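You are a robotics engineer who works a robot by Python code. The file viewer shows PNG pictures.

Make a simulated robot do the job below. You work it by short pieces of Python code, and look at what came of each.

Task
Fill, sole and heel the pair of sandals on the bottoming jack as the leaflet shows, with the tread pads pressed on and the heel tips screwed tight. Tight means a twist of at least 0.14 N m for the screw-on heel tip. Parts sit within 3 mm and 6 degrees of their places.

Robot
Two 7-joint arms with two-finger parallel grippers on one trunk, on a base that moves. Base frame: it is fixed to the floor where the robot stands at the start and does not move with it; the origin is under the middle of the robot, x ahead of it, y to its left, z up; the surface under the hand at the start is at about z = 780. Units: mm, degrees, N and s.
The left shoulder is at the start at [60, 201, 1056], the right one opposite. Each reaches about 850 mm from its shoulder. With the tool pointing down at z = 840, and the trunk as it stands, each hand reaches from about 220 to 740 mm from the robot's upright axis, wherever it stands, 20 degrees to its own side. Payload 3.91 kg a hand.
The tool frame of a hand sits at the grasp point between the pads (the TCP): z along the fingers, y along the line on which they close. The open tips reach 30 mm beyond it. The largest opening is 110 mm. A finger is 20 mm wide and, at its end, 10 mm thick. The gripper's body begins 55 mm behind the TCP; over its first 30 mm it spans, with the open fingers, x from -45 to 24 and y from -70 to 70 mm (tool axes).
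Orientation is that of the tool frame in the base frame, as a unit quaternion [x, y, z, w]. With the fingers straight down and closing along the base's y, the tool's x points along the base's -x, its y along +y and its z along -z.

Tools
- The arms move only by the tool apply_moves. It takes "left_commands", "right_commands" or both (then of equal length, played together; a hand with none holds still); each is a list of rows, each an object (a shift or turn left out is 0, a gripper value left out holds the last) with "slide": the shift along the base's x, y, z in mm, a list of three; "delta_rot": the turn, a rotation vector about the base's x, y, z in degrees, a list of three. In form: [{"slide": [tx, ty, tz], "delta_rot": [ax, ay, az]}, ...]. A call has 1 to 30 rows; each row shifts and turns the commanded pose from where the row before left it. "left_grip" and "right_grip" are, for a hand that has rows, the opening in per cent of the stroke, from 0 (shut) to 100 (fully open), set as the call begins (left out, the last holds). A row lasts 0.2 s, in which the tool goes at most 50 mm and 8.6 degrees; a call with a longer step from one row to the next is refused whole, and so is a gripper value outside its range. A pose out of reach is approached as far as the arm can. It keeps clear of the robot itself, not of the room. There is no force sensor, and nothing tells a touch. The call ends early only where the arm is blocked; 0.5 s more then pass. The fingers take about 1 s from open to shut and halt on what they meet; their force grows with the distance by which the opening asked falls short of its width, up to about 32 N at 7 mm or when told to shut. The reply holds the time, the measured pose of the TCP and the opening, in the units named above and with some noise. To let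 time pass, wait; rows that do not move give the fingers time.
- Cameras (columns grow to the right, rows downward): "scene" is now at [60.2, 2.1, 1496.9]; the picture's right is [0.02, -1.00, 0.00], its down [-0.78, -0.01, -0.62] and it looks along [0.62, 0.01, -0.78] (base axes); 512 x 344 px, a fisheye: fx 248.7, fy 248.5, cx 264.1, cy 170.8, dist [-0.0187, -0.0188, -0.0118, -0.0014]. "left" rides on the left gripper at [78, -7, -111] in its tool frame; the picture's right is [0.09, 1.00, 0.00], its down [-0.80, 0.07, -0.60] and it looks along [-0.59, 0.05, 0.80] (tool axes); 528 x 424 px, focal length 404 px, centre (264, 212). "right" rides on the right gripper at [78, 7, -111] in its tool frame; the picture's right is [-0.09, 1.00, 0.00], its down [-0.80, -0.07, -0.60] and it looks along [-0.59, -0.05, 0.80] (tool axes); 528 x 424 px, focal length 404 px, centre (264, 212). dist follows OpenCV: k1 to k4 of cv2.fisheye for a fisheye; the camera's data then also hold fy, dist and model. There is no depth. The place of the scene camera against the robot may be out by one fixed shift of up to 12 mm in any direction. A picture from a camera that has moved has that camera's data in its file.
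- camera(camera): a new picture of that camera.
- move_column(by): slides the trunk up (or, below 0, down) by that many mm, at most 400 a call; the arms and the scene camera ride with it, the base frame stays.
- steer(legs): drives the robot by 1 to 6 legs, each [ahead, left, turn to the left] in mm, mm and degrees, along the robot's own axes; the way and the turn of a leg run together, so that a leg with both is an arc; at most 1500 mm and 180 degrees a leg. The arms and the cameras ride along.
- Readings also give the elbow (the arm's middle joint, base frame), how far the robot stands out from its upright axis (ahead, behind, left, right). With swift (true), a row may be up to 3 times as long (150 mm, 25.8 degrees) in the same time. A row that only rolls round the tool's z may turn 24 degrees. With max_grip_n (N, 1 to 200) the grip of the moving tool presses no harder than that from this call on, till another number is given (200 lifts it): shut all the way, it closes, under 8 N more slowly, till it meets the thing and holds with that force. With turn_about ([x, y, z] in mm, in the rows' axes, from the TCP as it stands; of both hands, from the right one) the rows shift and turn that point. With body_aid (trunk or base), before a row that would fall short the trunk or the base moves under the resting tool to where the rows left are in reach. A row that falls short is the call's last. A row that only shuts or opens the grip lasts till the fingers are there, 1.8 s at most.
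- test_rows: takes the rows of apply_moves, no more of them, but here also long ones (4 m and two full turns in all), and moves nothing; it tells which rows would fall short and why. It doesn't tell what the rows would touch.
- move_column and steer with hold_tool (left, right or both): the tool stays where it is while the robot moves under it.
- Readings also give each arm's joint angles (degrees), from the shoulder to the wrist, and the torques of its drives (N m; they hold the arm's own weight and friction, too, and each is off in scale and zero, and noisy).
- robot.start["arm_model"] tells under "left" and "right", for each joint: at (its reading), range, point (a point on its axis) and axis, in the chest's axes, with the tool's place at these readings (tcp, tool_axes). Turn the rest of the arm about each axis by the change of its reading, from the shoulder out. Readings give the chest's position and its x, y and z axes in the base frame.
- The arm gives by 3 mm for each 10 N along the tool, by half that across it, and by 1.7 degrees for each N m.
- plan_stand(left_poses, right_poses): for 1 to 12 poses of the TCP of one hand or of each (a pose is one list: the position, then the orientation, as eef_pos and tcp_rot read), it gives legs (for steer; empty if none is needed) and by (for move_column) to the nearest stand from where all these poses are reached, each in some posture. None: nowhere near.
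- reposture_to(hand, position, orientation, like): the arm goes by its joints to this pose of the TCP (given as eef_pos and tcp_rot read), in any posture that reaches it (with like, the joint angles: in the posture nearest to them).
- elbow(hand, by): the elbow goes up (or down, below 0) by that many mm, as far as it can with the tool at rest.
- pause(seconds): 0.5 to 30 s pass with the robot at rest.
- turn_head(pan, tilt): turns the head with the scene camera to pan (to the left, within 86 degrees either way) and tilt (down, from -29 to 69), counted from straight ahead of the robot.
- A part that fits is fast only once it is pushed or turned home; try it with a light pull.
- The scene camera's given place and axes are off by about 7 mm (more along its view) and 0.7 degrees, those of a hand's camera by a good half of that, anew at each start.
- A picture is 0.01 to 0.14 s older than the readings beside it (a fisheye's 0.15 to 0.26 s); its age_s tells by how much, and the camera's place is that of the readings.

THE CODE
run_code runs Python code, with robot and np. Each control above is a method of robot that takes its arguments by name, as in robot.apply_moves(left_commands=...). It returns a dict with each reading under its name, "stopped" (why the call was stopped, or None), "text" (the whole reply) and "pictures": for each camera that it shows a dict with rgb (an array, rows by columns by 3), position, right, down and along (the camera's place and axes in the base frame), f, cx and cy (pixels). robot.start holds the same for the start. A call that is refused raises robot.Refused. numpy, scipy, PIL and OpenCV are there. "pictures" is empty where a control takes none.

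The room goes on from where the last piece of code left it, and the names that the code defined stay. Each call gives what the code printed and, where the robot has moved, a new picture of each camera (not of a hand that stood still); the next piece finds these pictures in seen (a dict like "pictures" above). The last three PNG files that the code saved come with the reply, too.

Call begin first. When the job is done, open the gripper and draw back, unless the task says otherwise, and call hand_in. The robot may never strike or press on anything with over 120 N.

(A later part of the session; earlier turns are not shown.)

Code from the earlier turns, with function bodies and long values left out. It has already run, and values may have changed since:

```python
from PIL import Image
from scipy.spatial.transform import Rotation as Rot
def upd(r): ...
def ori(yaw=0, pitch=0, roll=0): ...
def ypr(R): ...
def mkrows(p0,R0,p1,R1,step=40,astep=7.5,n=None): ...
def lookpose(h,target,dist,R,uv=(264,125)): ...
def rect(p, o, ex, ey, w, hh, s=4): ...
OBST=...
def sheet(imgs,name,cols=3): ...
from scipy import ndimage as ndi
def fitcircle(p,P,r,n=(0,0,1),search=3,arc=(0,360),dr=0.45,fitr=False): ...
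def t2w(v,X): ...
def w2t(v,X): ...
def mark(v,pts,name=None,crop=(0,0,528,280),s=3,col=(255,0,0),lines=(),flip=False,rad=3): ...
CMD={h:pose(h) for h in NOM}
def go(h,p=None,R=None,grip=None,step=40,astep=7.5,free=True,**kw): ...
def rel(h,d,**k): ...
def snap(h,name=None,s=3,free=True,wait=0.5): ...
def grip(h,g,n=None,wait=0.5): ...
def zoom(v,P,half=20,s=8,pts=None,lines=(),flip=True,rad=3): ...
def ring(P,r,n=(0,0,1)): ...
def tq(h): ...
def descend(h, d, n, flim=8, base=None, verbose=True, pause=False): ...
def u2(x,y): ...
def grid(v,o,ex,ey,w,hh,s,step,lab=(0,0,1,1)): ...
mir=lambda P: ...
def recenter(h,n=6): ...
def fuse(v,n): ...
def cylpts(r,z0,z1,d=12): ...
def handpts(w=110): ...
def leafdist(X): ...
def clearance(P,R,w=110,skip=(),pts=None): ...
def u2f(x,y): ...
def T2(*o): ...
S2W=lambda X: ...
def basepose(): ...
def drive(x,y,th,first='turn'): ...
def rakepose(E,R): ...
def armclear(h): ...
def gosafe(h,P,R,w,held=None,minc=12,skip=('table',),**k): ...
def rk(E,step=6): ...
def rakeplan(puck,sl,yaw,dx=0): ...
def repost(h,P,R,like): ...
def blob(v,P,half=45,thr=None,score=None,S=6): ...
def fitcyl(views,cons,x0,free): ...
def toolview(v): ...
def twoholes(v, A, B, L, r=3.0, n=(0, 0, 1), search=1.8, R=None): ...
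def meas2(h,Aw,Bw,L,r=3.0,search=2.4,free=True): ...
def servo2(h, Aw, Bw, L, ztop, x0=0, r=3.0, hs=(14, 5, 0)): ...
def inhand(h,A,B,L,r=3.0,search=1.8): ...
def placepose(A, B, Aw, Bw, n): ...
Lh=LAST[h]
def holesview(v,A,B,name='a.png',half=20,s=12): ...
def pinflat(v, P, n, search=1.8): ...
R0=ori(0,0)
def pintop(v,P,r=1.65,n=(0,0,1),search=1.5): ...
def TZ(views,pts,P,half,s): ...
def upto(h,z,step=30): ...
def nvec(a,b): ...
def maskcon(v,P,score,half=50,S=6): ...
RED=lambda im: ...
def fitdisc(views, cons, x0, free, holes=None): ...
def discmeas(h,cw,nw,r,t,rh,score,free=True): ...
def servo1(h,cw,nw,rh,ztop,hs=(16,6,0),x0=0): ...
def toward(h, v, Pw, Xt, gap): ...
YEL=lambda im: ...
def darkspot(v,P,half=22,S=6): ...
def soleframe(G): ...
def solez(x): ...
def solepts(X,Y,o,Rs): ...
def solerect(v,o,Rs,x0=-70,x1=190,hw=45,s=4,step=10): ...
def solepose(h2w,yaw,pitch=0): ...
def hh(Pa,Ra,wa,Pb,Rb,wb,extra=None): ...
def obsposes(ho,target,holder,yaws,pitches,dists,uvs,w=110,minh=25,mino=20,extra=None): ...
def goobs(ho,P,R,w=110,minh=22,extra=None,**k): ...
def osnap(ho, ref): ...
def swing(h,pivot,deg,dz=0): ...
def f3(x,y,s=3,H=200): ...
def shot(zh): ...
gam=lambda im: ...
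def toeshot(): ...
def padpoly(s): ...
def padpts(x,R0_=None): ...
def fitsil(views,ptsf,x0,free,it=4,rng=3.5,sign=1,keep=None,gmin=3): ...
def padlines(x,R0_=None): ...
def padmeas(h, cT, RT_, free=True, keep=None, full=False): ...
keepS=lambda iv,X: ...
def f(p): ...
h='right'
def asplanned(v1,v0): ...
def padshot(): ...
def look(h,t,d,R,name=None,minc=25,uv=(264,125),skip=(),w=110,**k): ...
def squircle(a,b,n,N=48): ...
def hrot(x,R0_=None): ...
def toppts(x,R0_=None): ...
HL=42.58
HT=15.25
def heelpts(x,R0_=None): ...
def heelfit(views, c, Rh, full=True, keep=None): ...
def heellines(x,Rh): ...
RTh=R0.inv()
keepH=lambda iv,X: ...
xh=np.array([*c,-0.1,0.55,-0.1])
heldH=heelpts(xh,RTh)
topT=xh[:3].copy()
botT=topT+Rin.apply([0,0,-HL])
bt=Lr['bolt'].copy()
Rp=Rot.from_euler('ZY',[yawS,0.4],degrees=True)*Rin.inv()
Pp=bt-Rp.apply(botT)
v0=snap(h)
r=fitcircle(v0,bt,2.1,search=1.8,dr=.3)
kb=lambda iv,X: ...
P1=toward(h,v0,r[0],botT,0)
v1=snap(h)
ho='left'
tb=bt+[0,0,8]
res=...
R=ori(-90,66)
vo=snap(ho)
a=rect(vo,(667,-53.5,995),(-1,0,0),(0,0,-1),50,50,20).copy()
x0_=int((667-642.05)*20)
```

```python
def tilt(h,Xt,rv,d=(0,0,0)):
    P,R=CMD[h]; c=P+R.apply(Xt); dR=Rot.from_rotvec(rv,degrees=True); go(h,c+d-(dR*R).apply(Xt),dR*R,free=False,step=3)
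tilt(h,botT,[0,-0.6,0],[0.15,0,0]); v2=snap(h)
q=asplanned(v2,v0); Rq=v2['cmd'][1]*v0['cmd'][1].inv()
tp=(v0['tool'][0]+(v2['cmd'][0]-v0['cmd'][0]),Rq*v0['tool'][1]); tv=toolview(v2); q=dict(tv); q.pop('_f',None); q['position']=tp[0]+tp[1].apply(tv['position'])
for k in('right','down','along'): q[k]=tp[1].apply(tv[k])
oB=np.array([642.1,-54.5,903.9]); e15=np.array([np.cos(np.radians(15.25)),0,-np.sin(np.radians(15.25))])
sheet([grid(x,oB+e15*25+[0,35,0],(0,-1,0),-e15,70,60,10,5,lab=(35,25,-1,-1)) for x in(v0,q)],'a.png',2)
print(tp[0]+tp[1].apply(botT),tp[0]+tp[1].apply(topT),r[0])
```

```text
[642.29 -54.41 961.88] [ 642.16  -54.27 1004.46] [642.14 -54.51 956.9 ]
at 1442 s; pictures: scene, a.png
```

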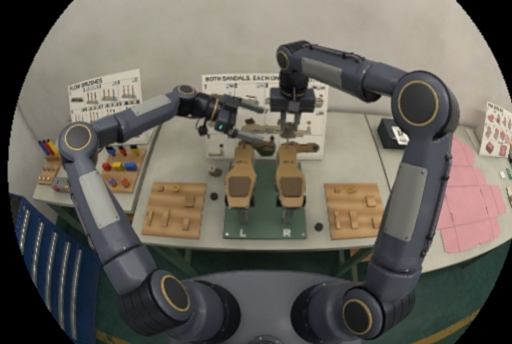

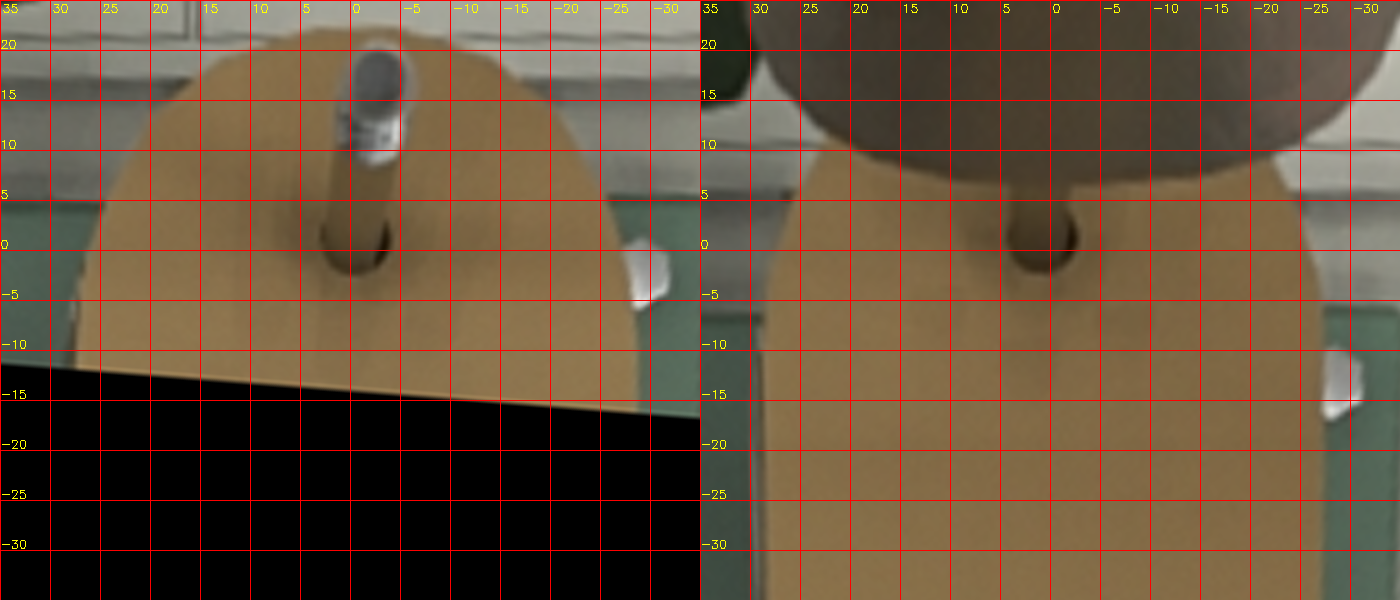

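```python
def planview(v2,v0,cmd):
    Rq=cmd[1]*v0['cmd'][1].inv(); tp=(v0['tool'][0]+(cmd[0]-v0['cmd'][0]),Rq*v0['tool'][1]); tv=toolview(v2); q=dict(tv); q.pop('_f',None); q['position']=tp[0]+tp[1].apply(tv['position'])
    for k in('right','down','along'): q[k]=tp[1].apply(tv[k])
    return q
plan=v2['cmd']
rel(h,[0,1.1,-2],step=2,free=False); v3=snap(h); q=planview(v3,v0,(plan[0]+[0,0,-2],plan[1]))
im=grid(q,oB+e15*25+[0,35,0],(0,-1,0),-e15,70,60,10,5,lab=(35,25,-1,-1))
def side(x0=642.05,y0=-53.5,z0=995,hh_=50,s=12):
    q=osnap(ho,vo); a=rect(q,(x0+25,y0,z0),(-1,0,0),(0,0,-1),50,hh_,s).copy(); a[:,25*s]=(255,0,0); a[::4,int(7*s)]=(255,0,0); a[::4,int(43*s)]=(255,0,0); return a
sheet([im,side()],'a.png',2)
```

```text
at 1443 s; pictures: scene, a.png
```

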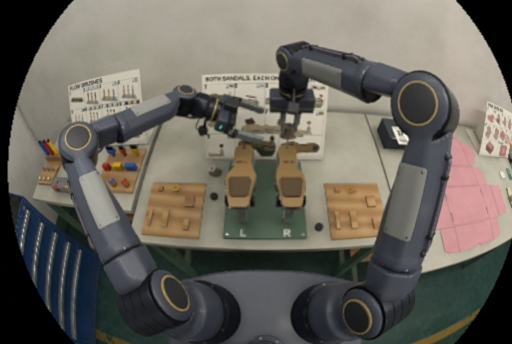

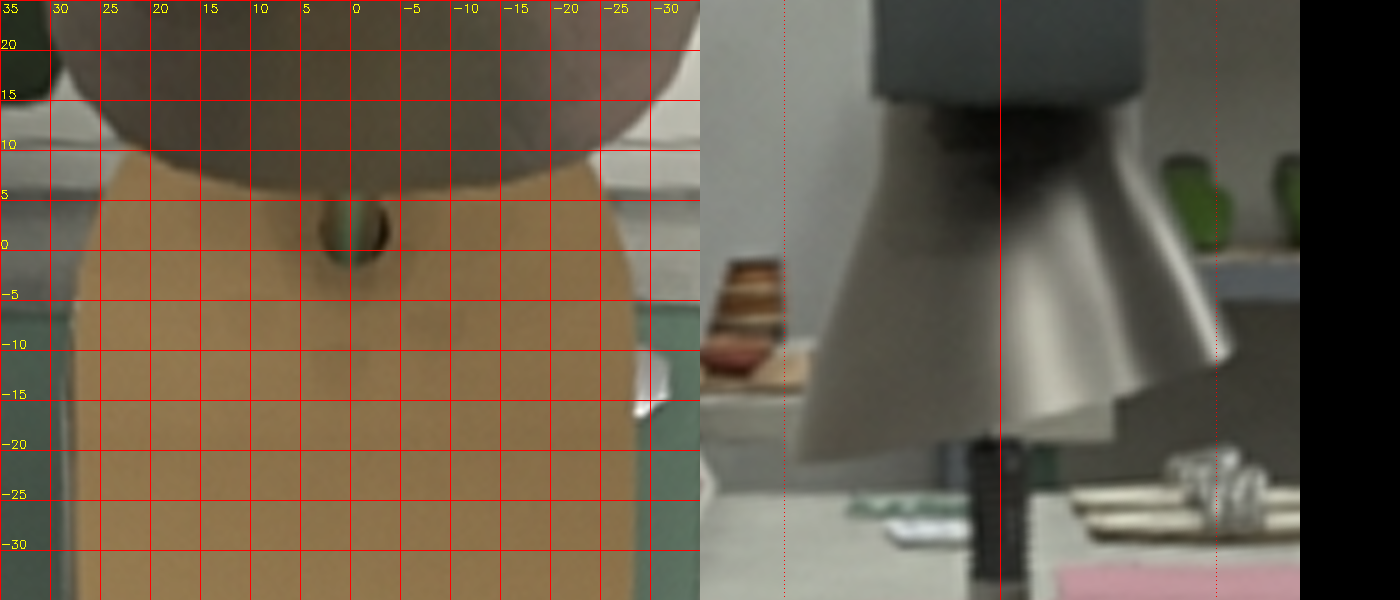

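```python
rel(h,[1.2,0,-0.5],step=2,free=False); v3=snap(h); q=planview(v3,v0,(plan[0]+[0,0,-2.5],plan[1]))
im=grid(q,oB+e15*25+[0,35,0],(0,-1,0),-e15,70,60,10,5,lab=(35,25,-1,-1))
sheet([im,side()],'a.png',2)
```

```text
at 1444 s; pictures: scene, a.png
```

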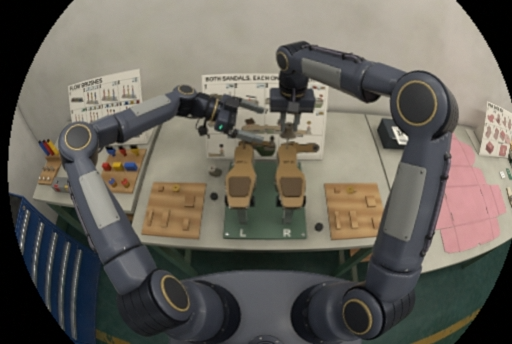

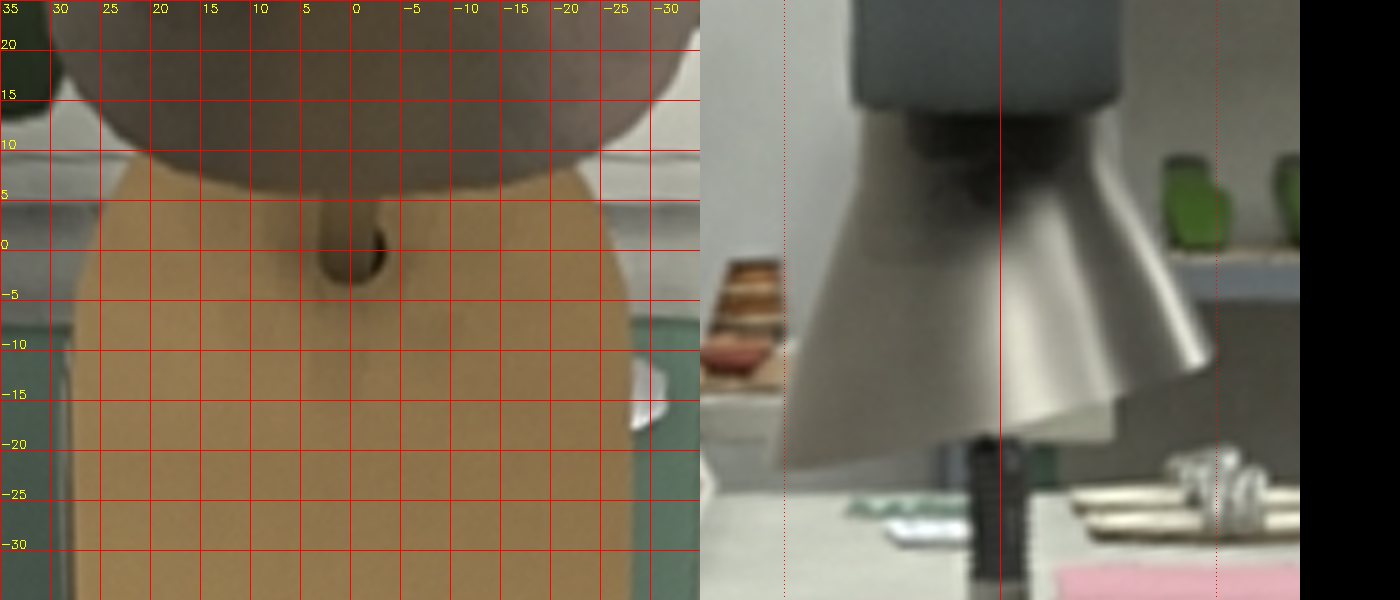

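```python
rel(h,[-0.2,0.1,-0.5],free=False); t0=tq(h)
ok=descend(h,[0,0,-1],8,flim=3,base=t0); print(ok)
upd(robot.pause(seconds=.5)); v3=snap(h,free=False); tv=toolview(v3)
sheet([mark(tv,[topT],None,flip=True,s=3,crop=(150,40,380,240),lines=heellines(xh,RTh)),side(z0=985)],'a.png',2)
```

```text
[ 643.08  -53.77 1013.17] res [ 2.05 -0.96 -0.27] F [-0.2 -0.1  0.8]
[ 643.08  -53.77 1012.17] res [1.74 0.44 0.13] F [-0.3 -0.1  0.5]
[ 643.08  -53.77 1011.17] res [1.77 0.54 1.13] F [ 0.1 -0.   0.3]
[ 643.08  -53.77 1010.17] res [0.95 1.18 0.83] F [-0.2 -0.1  2.4]
[ 643.08  -53.77 1009.17] res [ 0.35 -0.09 -0.57] F [-0.2 -0.1  0.8]
[ 643.08  -53.77 1008.17] res [ 0.35 -0.09  0.53] F [ 0.1 -0.  -0.2]
[ 643.08  -53.77 1007.17] res [-0.06 -0.04 -0.07] F [-0.4 -0.1  0.4]
[ 643.08  -53.77 1006.17] res [1.16 0.34 0.83] F [-0.2  0.1  0.9]
True
at 1449 s; pictures: scene, right, a.png
```

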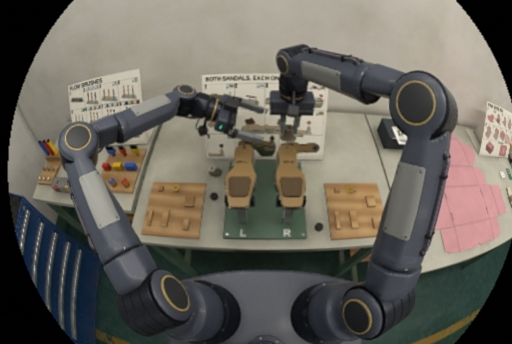

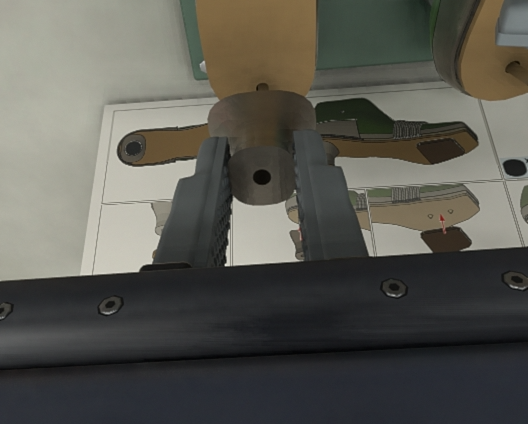

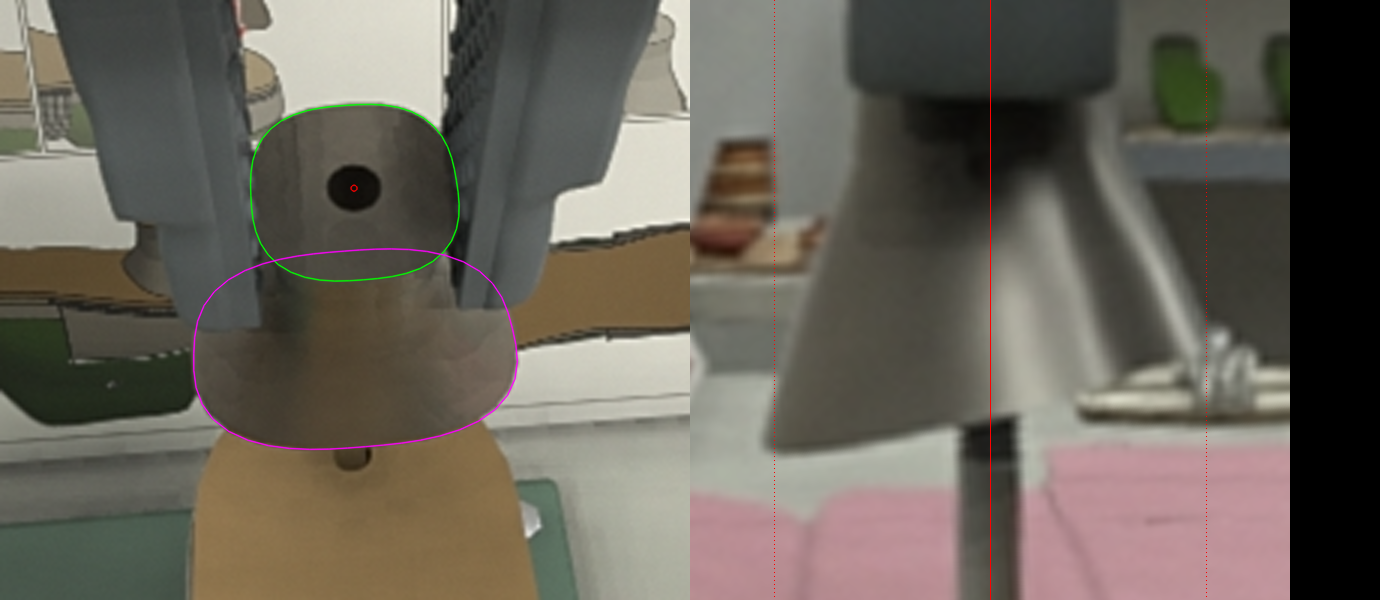

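```python
rel(h,[-0.2,0,-1],free=False)
ok=descend(h,[0,0,-2.5],16,flim=3.5,base=t0); print(ok)
v3=snap(h,free=False); tv=toolview(v3)
sheet([mark(tv,[topT],None,flip=True,s=3,crop=(150,40,380,240),lines=heellines(xh,RTh)),side(z0=960)],'a.png',2)
```

```text
[ 642.88  -53.77 1002.67] res [ 1.82 -0.15  1.03] F [-0.6 -0.   1. ]
[ 642.88  -53.77 1000.17] res [0.62 0.09 0.93] F [-0.6  0.3  1. ]
[642.88 -53.77 997.67] res [1.12 0.54 0.33] F [-0.5  0.2  0.4]
[642.88 -53.77 995.17] res [ 0.98 -0.37  1.33] F [-0.5  0.   1.3]
[642.88 -53.77 992.67] res [ 1.1   0.23 -0.07] F [-0.5  0.   0.9]
[642.88 -53.77 990.17] res [1.62 0.46 0.03] F [-0.2  0.1  0.3]
[642.88 -53.77 987.67] res [ 1.44  1.38 -0.27] F [-0.6  0.1  0.7]
[642.88 -53.77 985.17] res [1.03 0.04 0.83] F [0.  0.2 0.4]
[642.88 -53.77 982.67] res [-0.06 -0.29  1.33] F [-0.2  0.2  0.6]
[642.88 -53.77 980.17] res [-0.52  0.74  0.03] F [0.  0.2 0.6]
[642.88 -53.77 977.67] res [ 0.01  1.83 -0.07] F [-0.4 -0.2  1. ]
[642.88 -53.77 975.17] res [1.34 0.57 0.03] F [-0.2  0.1  0.5]
[642.88 -53.77 972.67] res [0.17 0.59 0.73] F [-0.4  0.2  1.1]
[642.88 -53.77 970.17] res [0.28 0.87 1.23] F [ 0.3  0.4 -0.5]
[642.88 -53.77 967.67] res [ 0.19 -1.88 -0.27] F [-0.1  0.8  1.3]
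[642.88 -53.77 965.17] res [ 0.16  1.13 -0.27] F [-0.1 -0.1  0.9]
True
at 1459 s; pictures: scene, right, a.png
```

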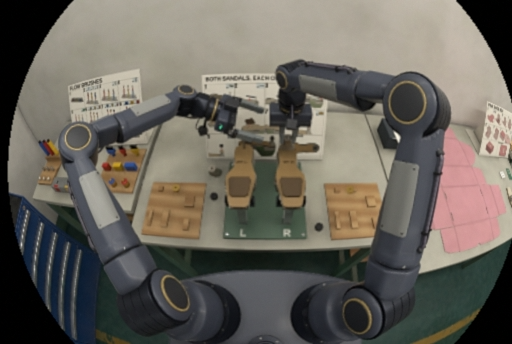

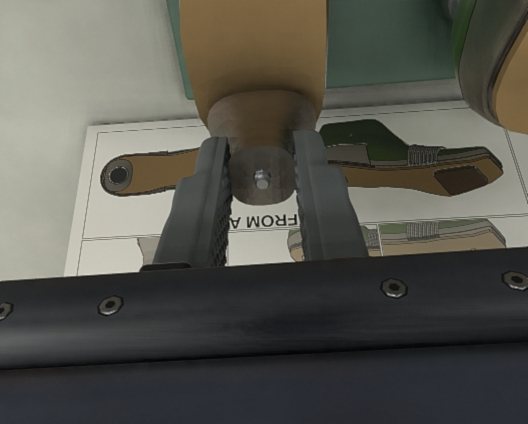

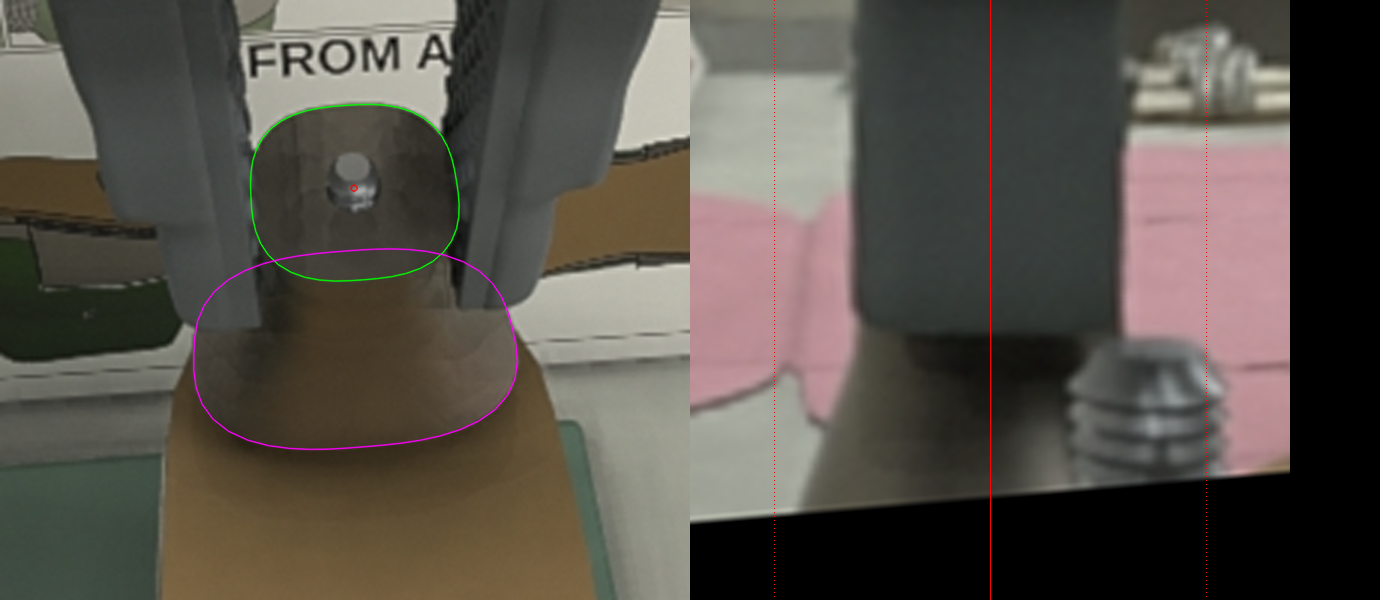

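```python
rel(h,[0,0,-2.5],free=False)
ok=descend(h,[0,0,-1],9,flim=6,base=t0); print(ok)
rel(h,[0,0,1],free=False)
print(grip(h,34,n=200)); rel(h,[0,0,45],step=8); v4=snap(h)
x=heelfit([v4],t2w(v3,topT)-[0,0,5],Rot.identity())
Rv=ori(-90,50); goobs(ho,lookpose(ho,bt-[0,0,25],240,Rv,(230,90)),Rv,minh=15); vo2=snap(ho)
sheet([zoom(v4,x[:3],half=70,s=5,lines=heellines(x,Rot.identity())),grid(vo2,(677,-53.5,965),(-1,0,0),(0,0,-1),70,80,9,5,lab=(677,965,-1,-1))],'a.png',2)
```

```text
[642.88 -53.77 961.67] res [-0.17  0.82 -0.47] F [ 0.1 -0.1  1.2]
[642.88 -53.77 960.67] res [0.86 0.43 0.73] F [-0.2 -0.3  1.4]
[642.88 -53.77 959.67] res [ 0.19 -0.49 -0.57] F [-0.  -0.1  1.4]
[642.88 -53.77 958.67] res [ 1.06  0.67 -0.37] F [-0.1 -0.2  0.4]
[642.88 -53.77 957.67] res [0.75 0.69 1.33] F [0.  0.7 1.9]
[642.88 -53.77 956.67] res [0.7  0.28 2.23] F [-0.3  0.8  2.9]
[642.88 -53.77 955.67] res [0.82 0.34 3.13] F [-0.1 -0.6  4.8]
[642.88 -53.77 954.67] res [0.86 0.43 4.13] F [-0.5 -1.   6.6]
False
37.7
heel [643.19 -54.38 945.65   0.35   0.59   0.01] 0.15 44 0.14 32
at 1469 s; pictures: scene, right, left, a.png
```

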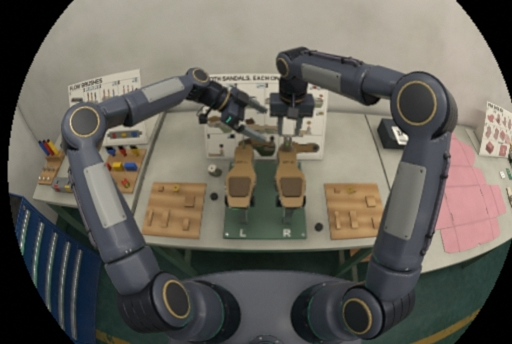

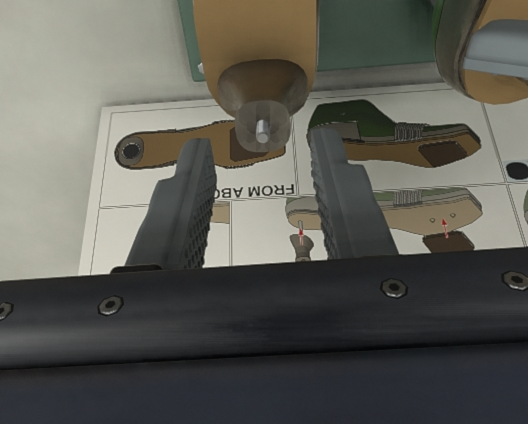

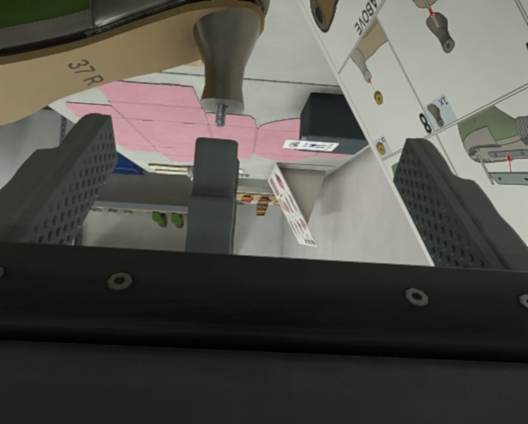

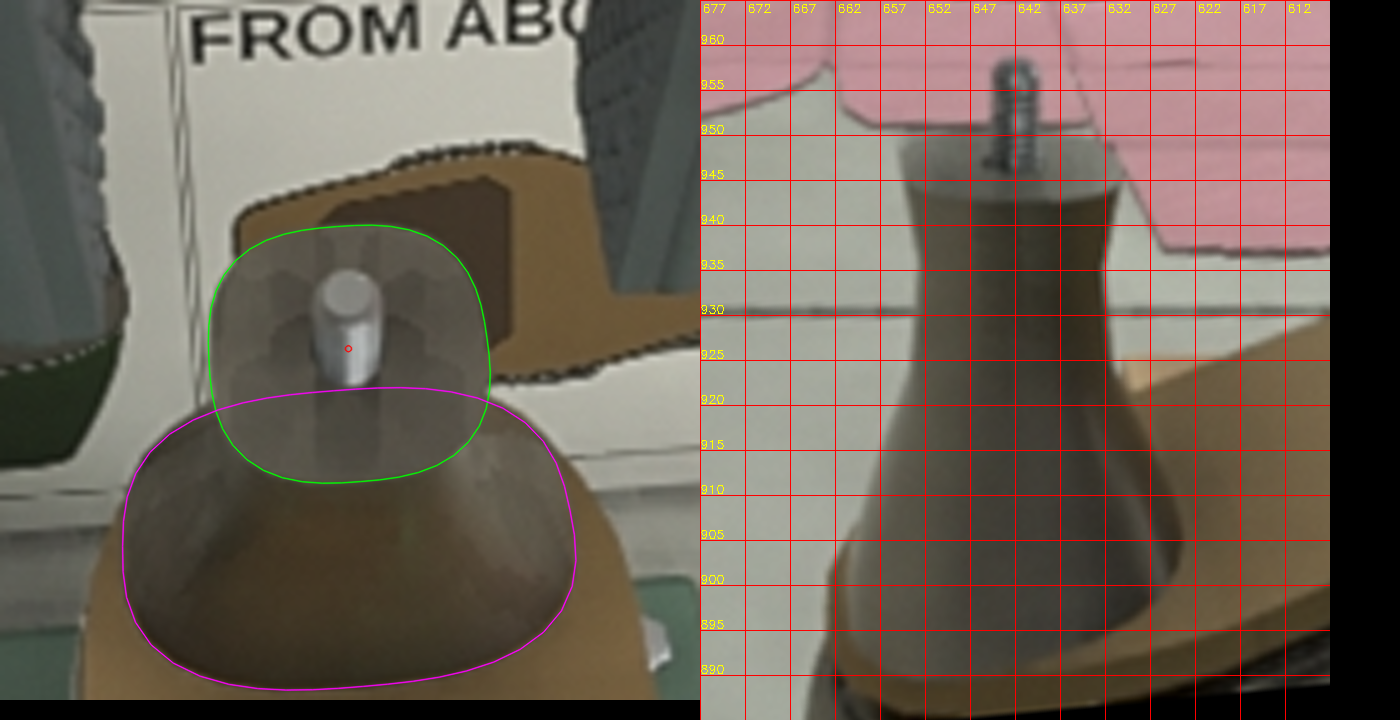

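```python
OBST.pop('heelR'); OBST['boltR']=(622,662,-79,-29,880,959)
go('right',np.array([600,-200,1060.]),R0)
h='left'; ho='right'
go(h,np.array([620,200,1060.]),ori(-45,20),grip=72); print(recenter(h,6))
hm=np.array([620,184,805.]); hLp=np.array([618,184,821.5])
gosafe(h,np.array([590,235,980.]),R0,80)
HV=[]
for y,p,d,uv in[(0,0,230,(188,100)),(-45,10,220,(264,100)),(-90,0,220,(264,70)),(-90,48,220,(264,100)),(-120,25,230,(264,100))]:
    HV.append(look(h,hm,d,ori(y,p),uv=uv,w=80,minc=15))
sheet([zoom(v,hm,half=65,s=4,pts=[hLp]) for v in HV],'a.png',3)
```

```text
[ 0.6  -0.18 -0.6  -0.01  0.01 -0.12]
at 1486 s; pictures: scene, right, left, a.png
```

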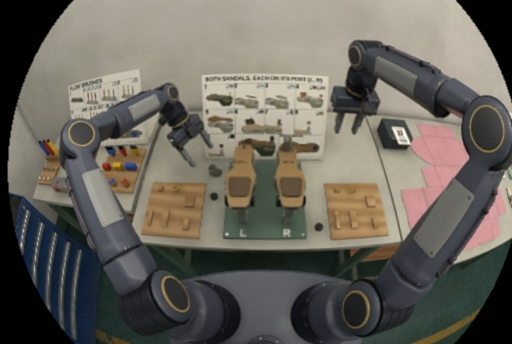

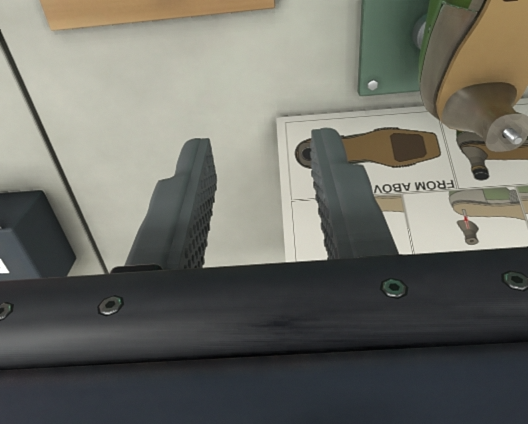

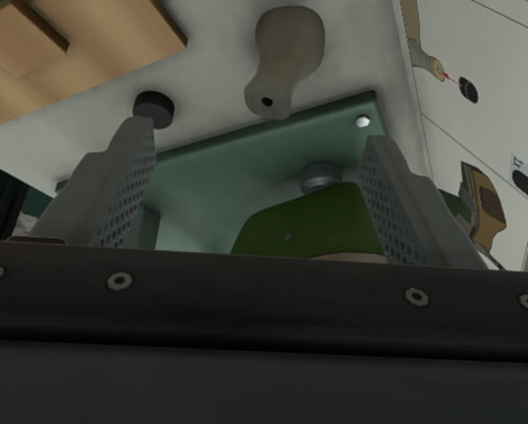

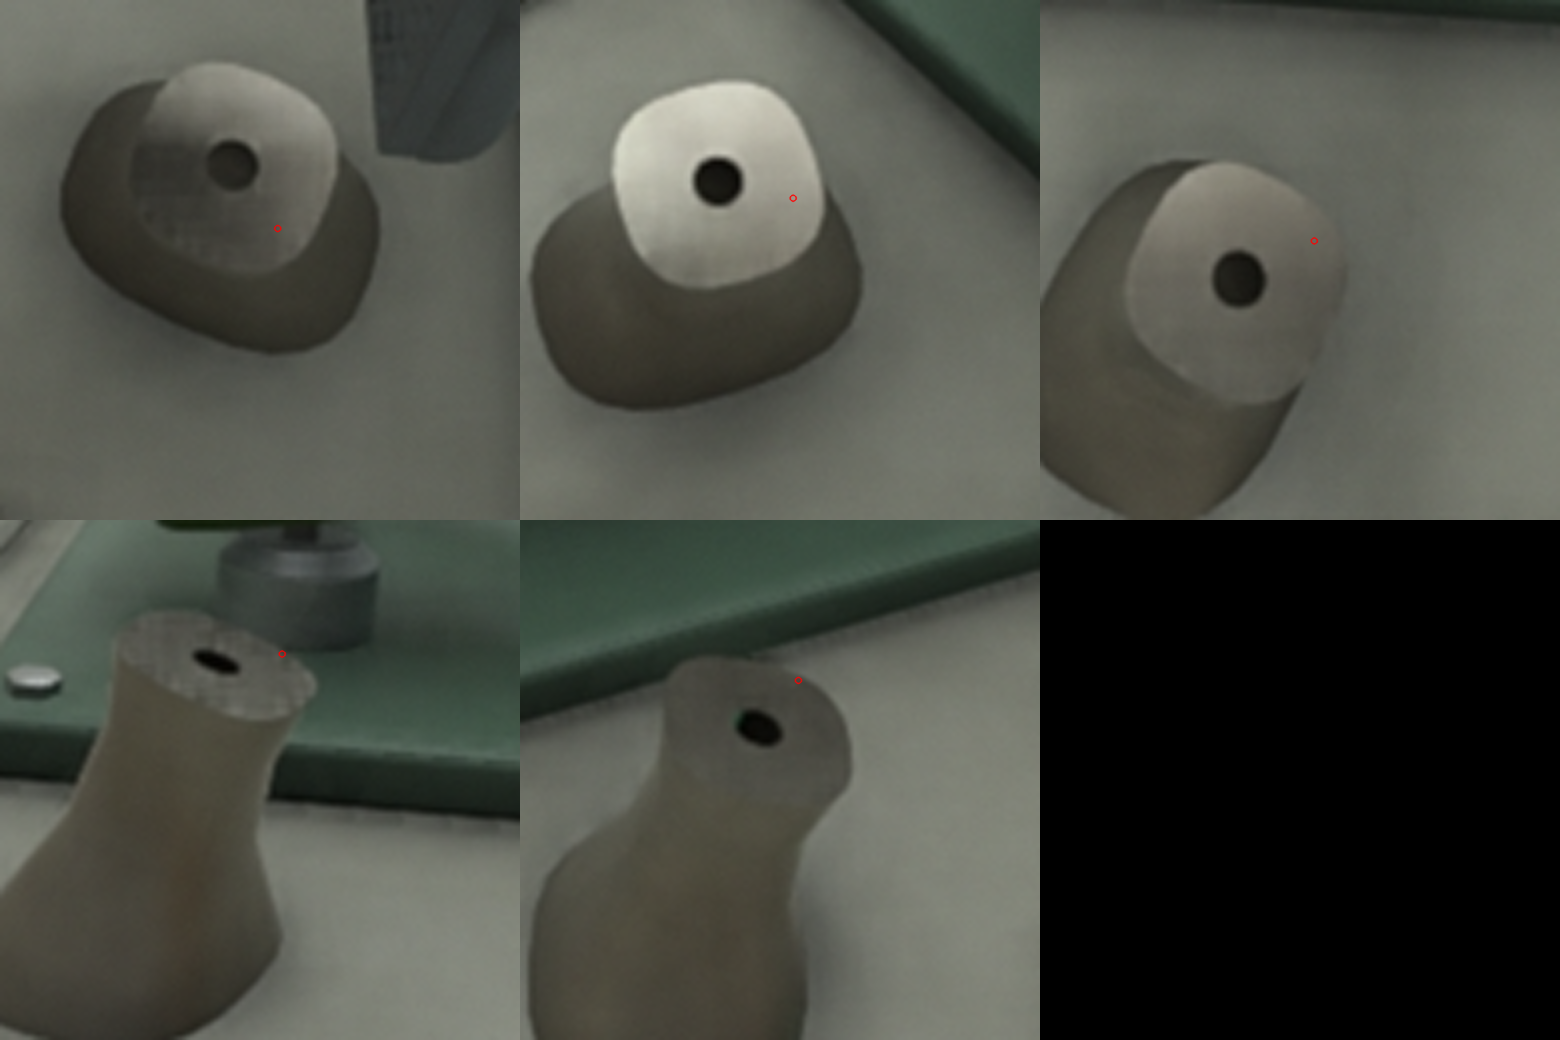

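```python
c=TZ(HV,[(232,165),(718,181),(1239,279),(216,661),(759,728)],hm,65,4)
Rh0=Rot.from_euler('ZYX',[-24,-HT,0],degrees=True)
x=heelfit(HV,c,Rh0); Rh1=hrot(x,Rh0); x=heelfit(HV,x[:3],Rh1); Rhw=hrot(x,Rh1); print(Rhw.as_euler('ZYX',degrees=True), x[:3]+Rhw.apply([0,0,-HL]))
sheet([zoom(v,c-[0,0,18],half=65,s=4,pts=[x[:3]],lines=heellines(x,Rh1)) for v in HV],'a.png',3)
cw=x[:3].copy(); yw=Rhw.as_euler('ZYX',degrees=True)[0]
Rhw=Rot.from_euler('ZYX',[yw,-HT,0],degrees=True); Rg=Rhw*R0; zax=Rg.apply([0,0,1])
for d in(55,30,13): print(clearance(cw-zax*d,Rg,w=38,skip=('heelL',)))
```

```text
[626.1  189.32 821.2 ] [0.1, 0.3, 0.4, 0.4, 0.3]
heel [626.14 189.29 821.15   2.32  -0.25   0.69] 0.44 217 0.34 150
heel [626.12 189.29 821.18  -0.09  -0.01   0.03] 0.44 217 0.35 152
[-21.68 -15.5    0.11] [636.72 185.16 780.15]
(28.9, 'wbL')
(26.5, 'wcL')
(19.6, 'jack')
at 1486 s; pictures: a.png
```

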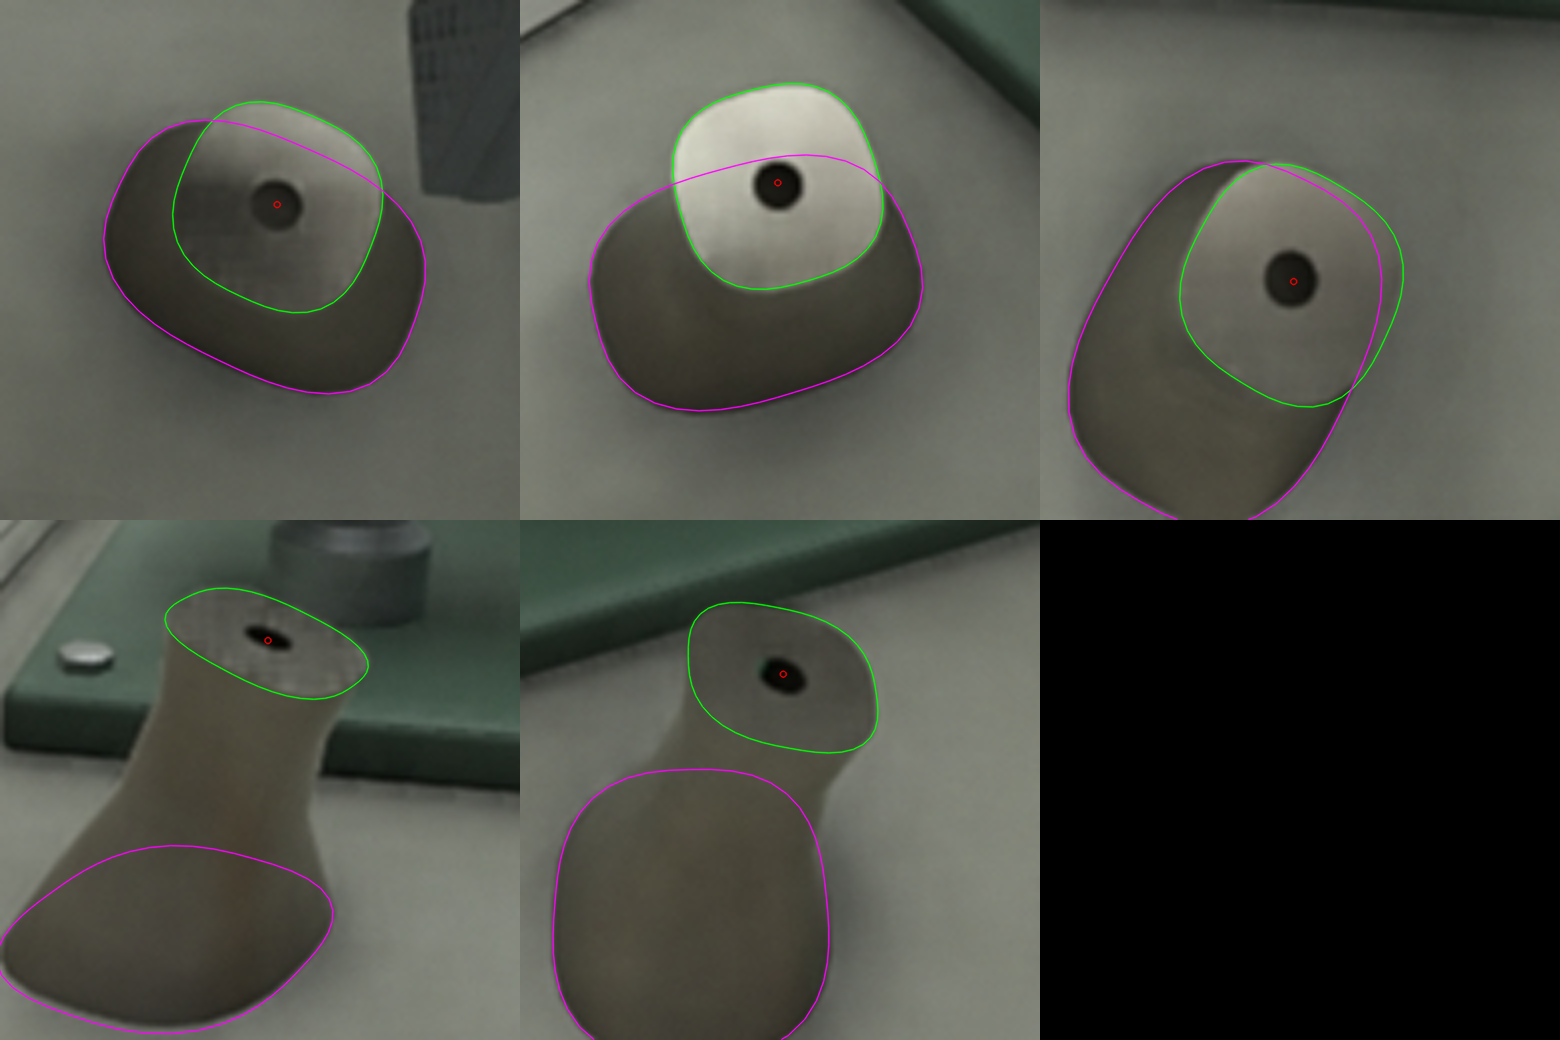

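```python
gosafe(h,np.array([600,225,930.]),ori(-45,15),80,minc=15,grip=35)
gosafe(h,cw-zax*55,Rg,38,minc=8); v=snap(h); x=heelfit([toolview(v)],w2t(v,cw),RTh)
P,R=CMD[h]; go(h,P+R.apply((x[:3]-[0,0,32])*[.6,1,1]),R,step=8)
v=snap(h); x=heelfit([toolview(v)],[0.3,0,32],RTh)
P,R=CMD[h]; t0=tq(h); go(h,P+R.apply((x[:3]-[0,0,19.8])*[.7,.7,1]),R,step=5)
ok=descend(h,zax*2,3,flim=4,base=t0); assert ok
v=snap(h); x1=heelfit([toolview(v)],[0,0,13.8],RTh); im1=mark(toolview(v),[x1[:3]],None,flip=True,s=4,crop=(170,50,360,240),lines=heellines(x1,RTh))
print(grip(h,0,n=7,wait=1.2)); print(grip(h,0,n=25,wait=.6))
rel(h,-zax*15,step=5)
v=snap(h); tv=toolview(v); c=fitcircle(tv,x1[:3],3.2,search=1.2)[0]; xh=np.r_[c,x1[3:]]
xh,e,n=fitsil([tv],lambda y:heelpts(y,RTh),xh,[3,4,5],sign=0,rng=2,keep=kb,gmin=1.5); print(xh,e,n)
sheet([im1,mark(tv,[xh[:3]],None,flip=True,s=4,crop=(170,50,360,240),lines=heellines(xh,RTh))],'a.png',2)
```

```text
heel [-1.58  0.06 55.19  0.73  0.31  0.18] 0.08 46 0.11 33
heel [ 0.93 -0.47 32.9   0.73  0.5   0.27] 0.08 43 0.15 42
[622.2  190.56 837.38] res [-0.37  0.38 -0.08] F [-0.6 -0.1  0.5]
[622.69 190.37 835.45] res [-1.61  2.25  0.25] F [-0.  -0.4 -0.6]
[623.18 190.17 833.52] res [-0.23  0.34  0.88] F [ 0.2 -0.  -0.7]
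heel [-1.16 -0.51 14.15  0.59  0.74  0.24] 0.13 41 0.15 48
24.2
23.9
[-0.83  0.11 14.15 -0.16  0.88  0.15] 0.11 37
at 1502 s; pictures: scene, left, a.png
```

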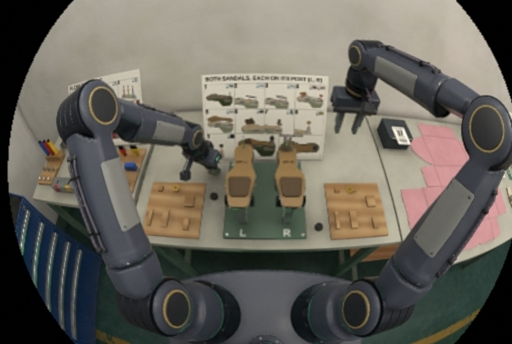

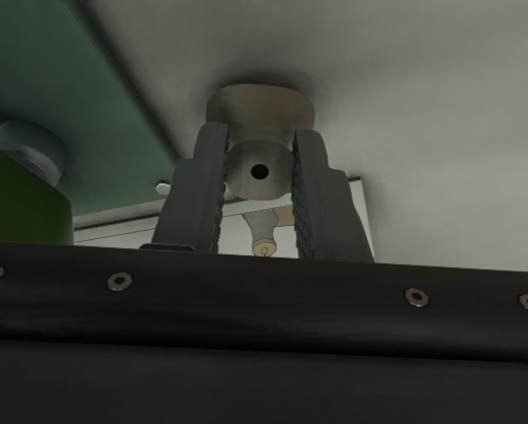

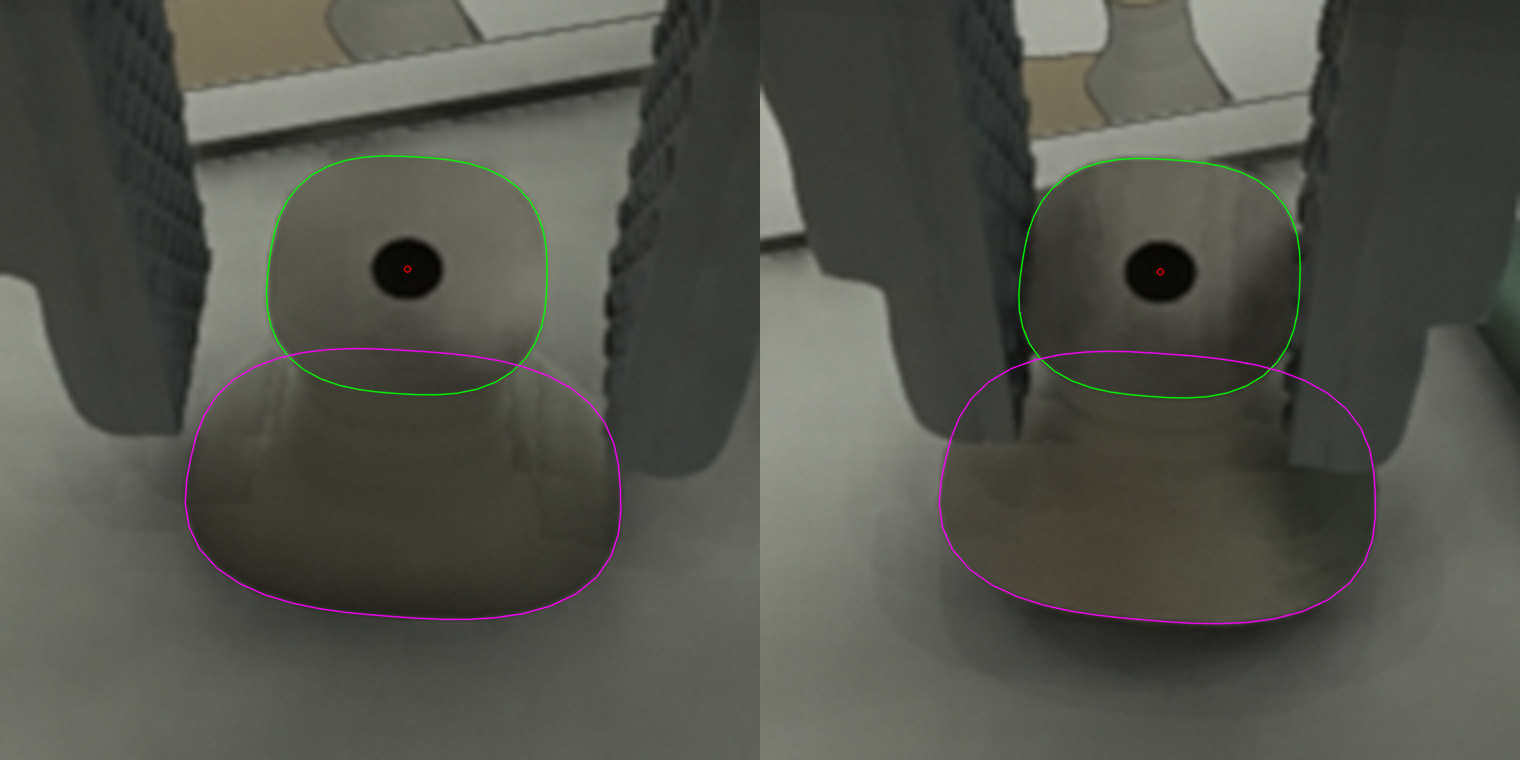

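```python
Rin=hrot(xh,RTh); heldH=heelpts(xh,RTh); topT=xh[:3].copy(); botT=topT+Rin.apply([0,0,-HL]); print(topT,botT)
OBST.pop('heelL')
rel(h,[0,25,40],step=15); go(h,np.array([600,215,1050.]),R0)
bt=Lh['bolt'].copy()
Rp=Rot.from_euler('ZY',[0.3,-0.1],degrees=True)*Rin.inv(); Pp=bt-Rp.apply(botT); print(Pp,ypr(Rp))
print(gosafe(h,Pp+[27,0,30],Rp,24,held=heldH))
go(h,Pp+[27,0,5],Rp,step=10)
v0=snap(h); r=fitcircle(v0,bt,2.1,search=1.8,dr=.3); print(r,v0['res'])
P1=toward(h,v0,r[0],botT,0); print(P1,Pp); assert np.linalg.norm(P1-Pp)<3.5
go(h,P1+[0,0,5],step=8); v1=snap(h); plan=v1['cmd']
tb=bt+[0,0,8]; R=ori(90,66)
goobs(ho,np.array([610,-150,1060.]),ori(90,45),extra=heldH,grip=100)
print(goobs(ho,lookpose(ho,tb,232,R,(288,100)),R,extra=heldH,minh=20)); vo=snap(ho)
oB=np.r_[r[0][:2],903.9]
topv=lambda x:grid(x,oB+e15*25+[0,35,0],(0,-1,0),-e15,70,60,10,5,lab=(35,25,-1,-1))
sheet([topv(v0),topv(planview(v1,v0,plan))],'a.png',2)
Image.fromarray(grid(vo,(617,77,995),(1,0,0),(0,0,-1),50,75,14,5,lab=(617,995,1,-1))).save('b.png')
Image.fromarray(zoom(v0,bt,half=24,s=10,lines=[ring(r[0],2.1)],pts=[bt])).save('c.png')
```

```text
[-0.83  0.11 14.15] [-0.17  0.22 56.72]
[ 641.06   77.12 1013.61] [ 0.46  0.98 -0.15]
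((55.3, 'boltL'), (29.5, 'boltL'))
(array([642.49,  76.12, 956.9 ]), 2.1, np.float64(7.067361046478757)) [-1.21  1.13 -0.87 -0.22  0.03  0.18]
[ 641.92   75.85 1013.99] [ 641.06   77.12 1013.61]
43.1
at 1516 s; pictures: scene, right, left, a.png, b.png, c.png
```

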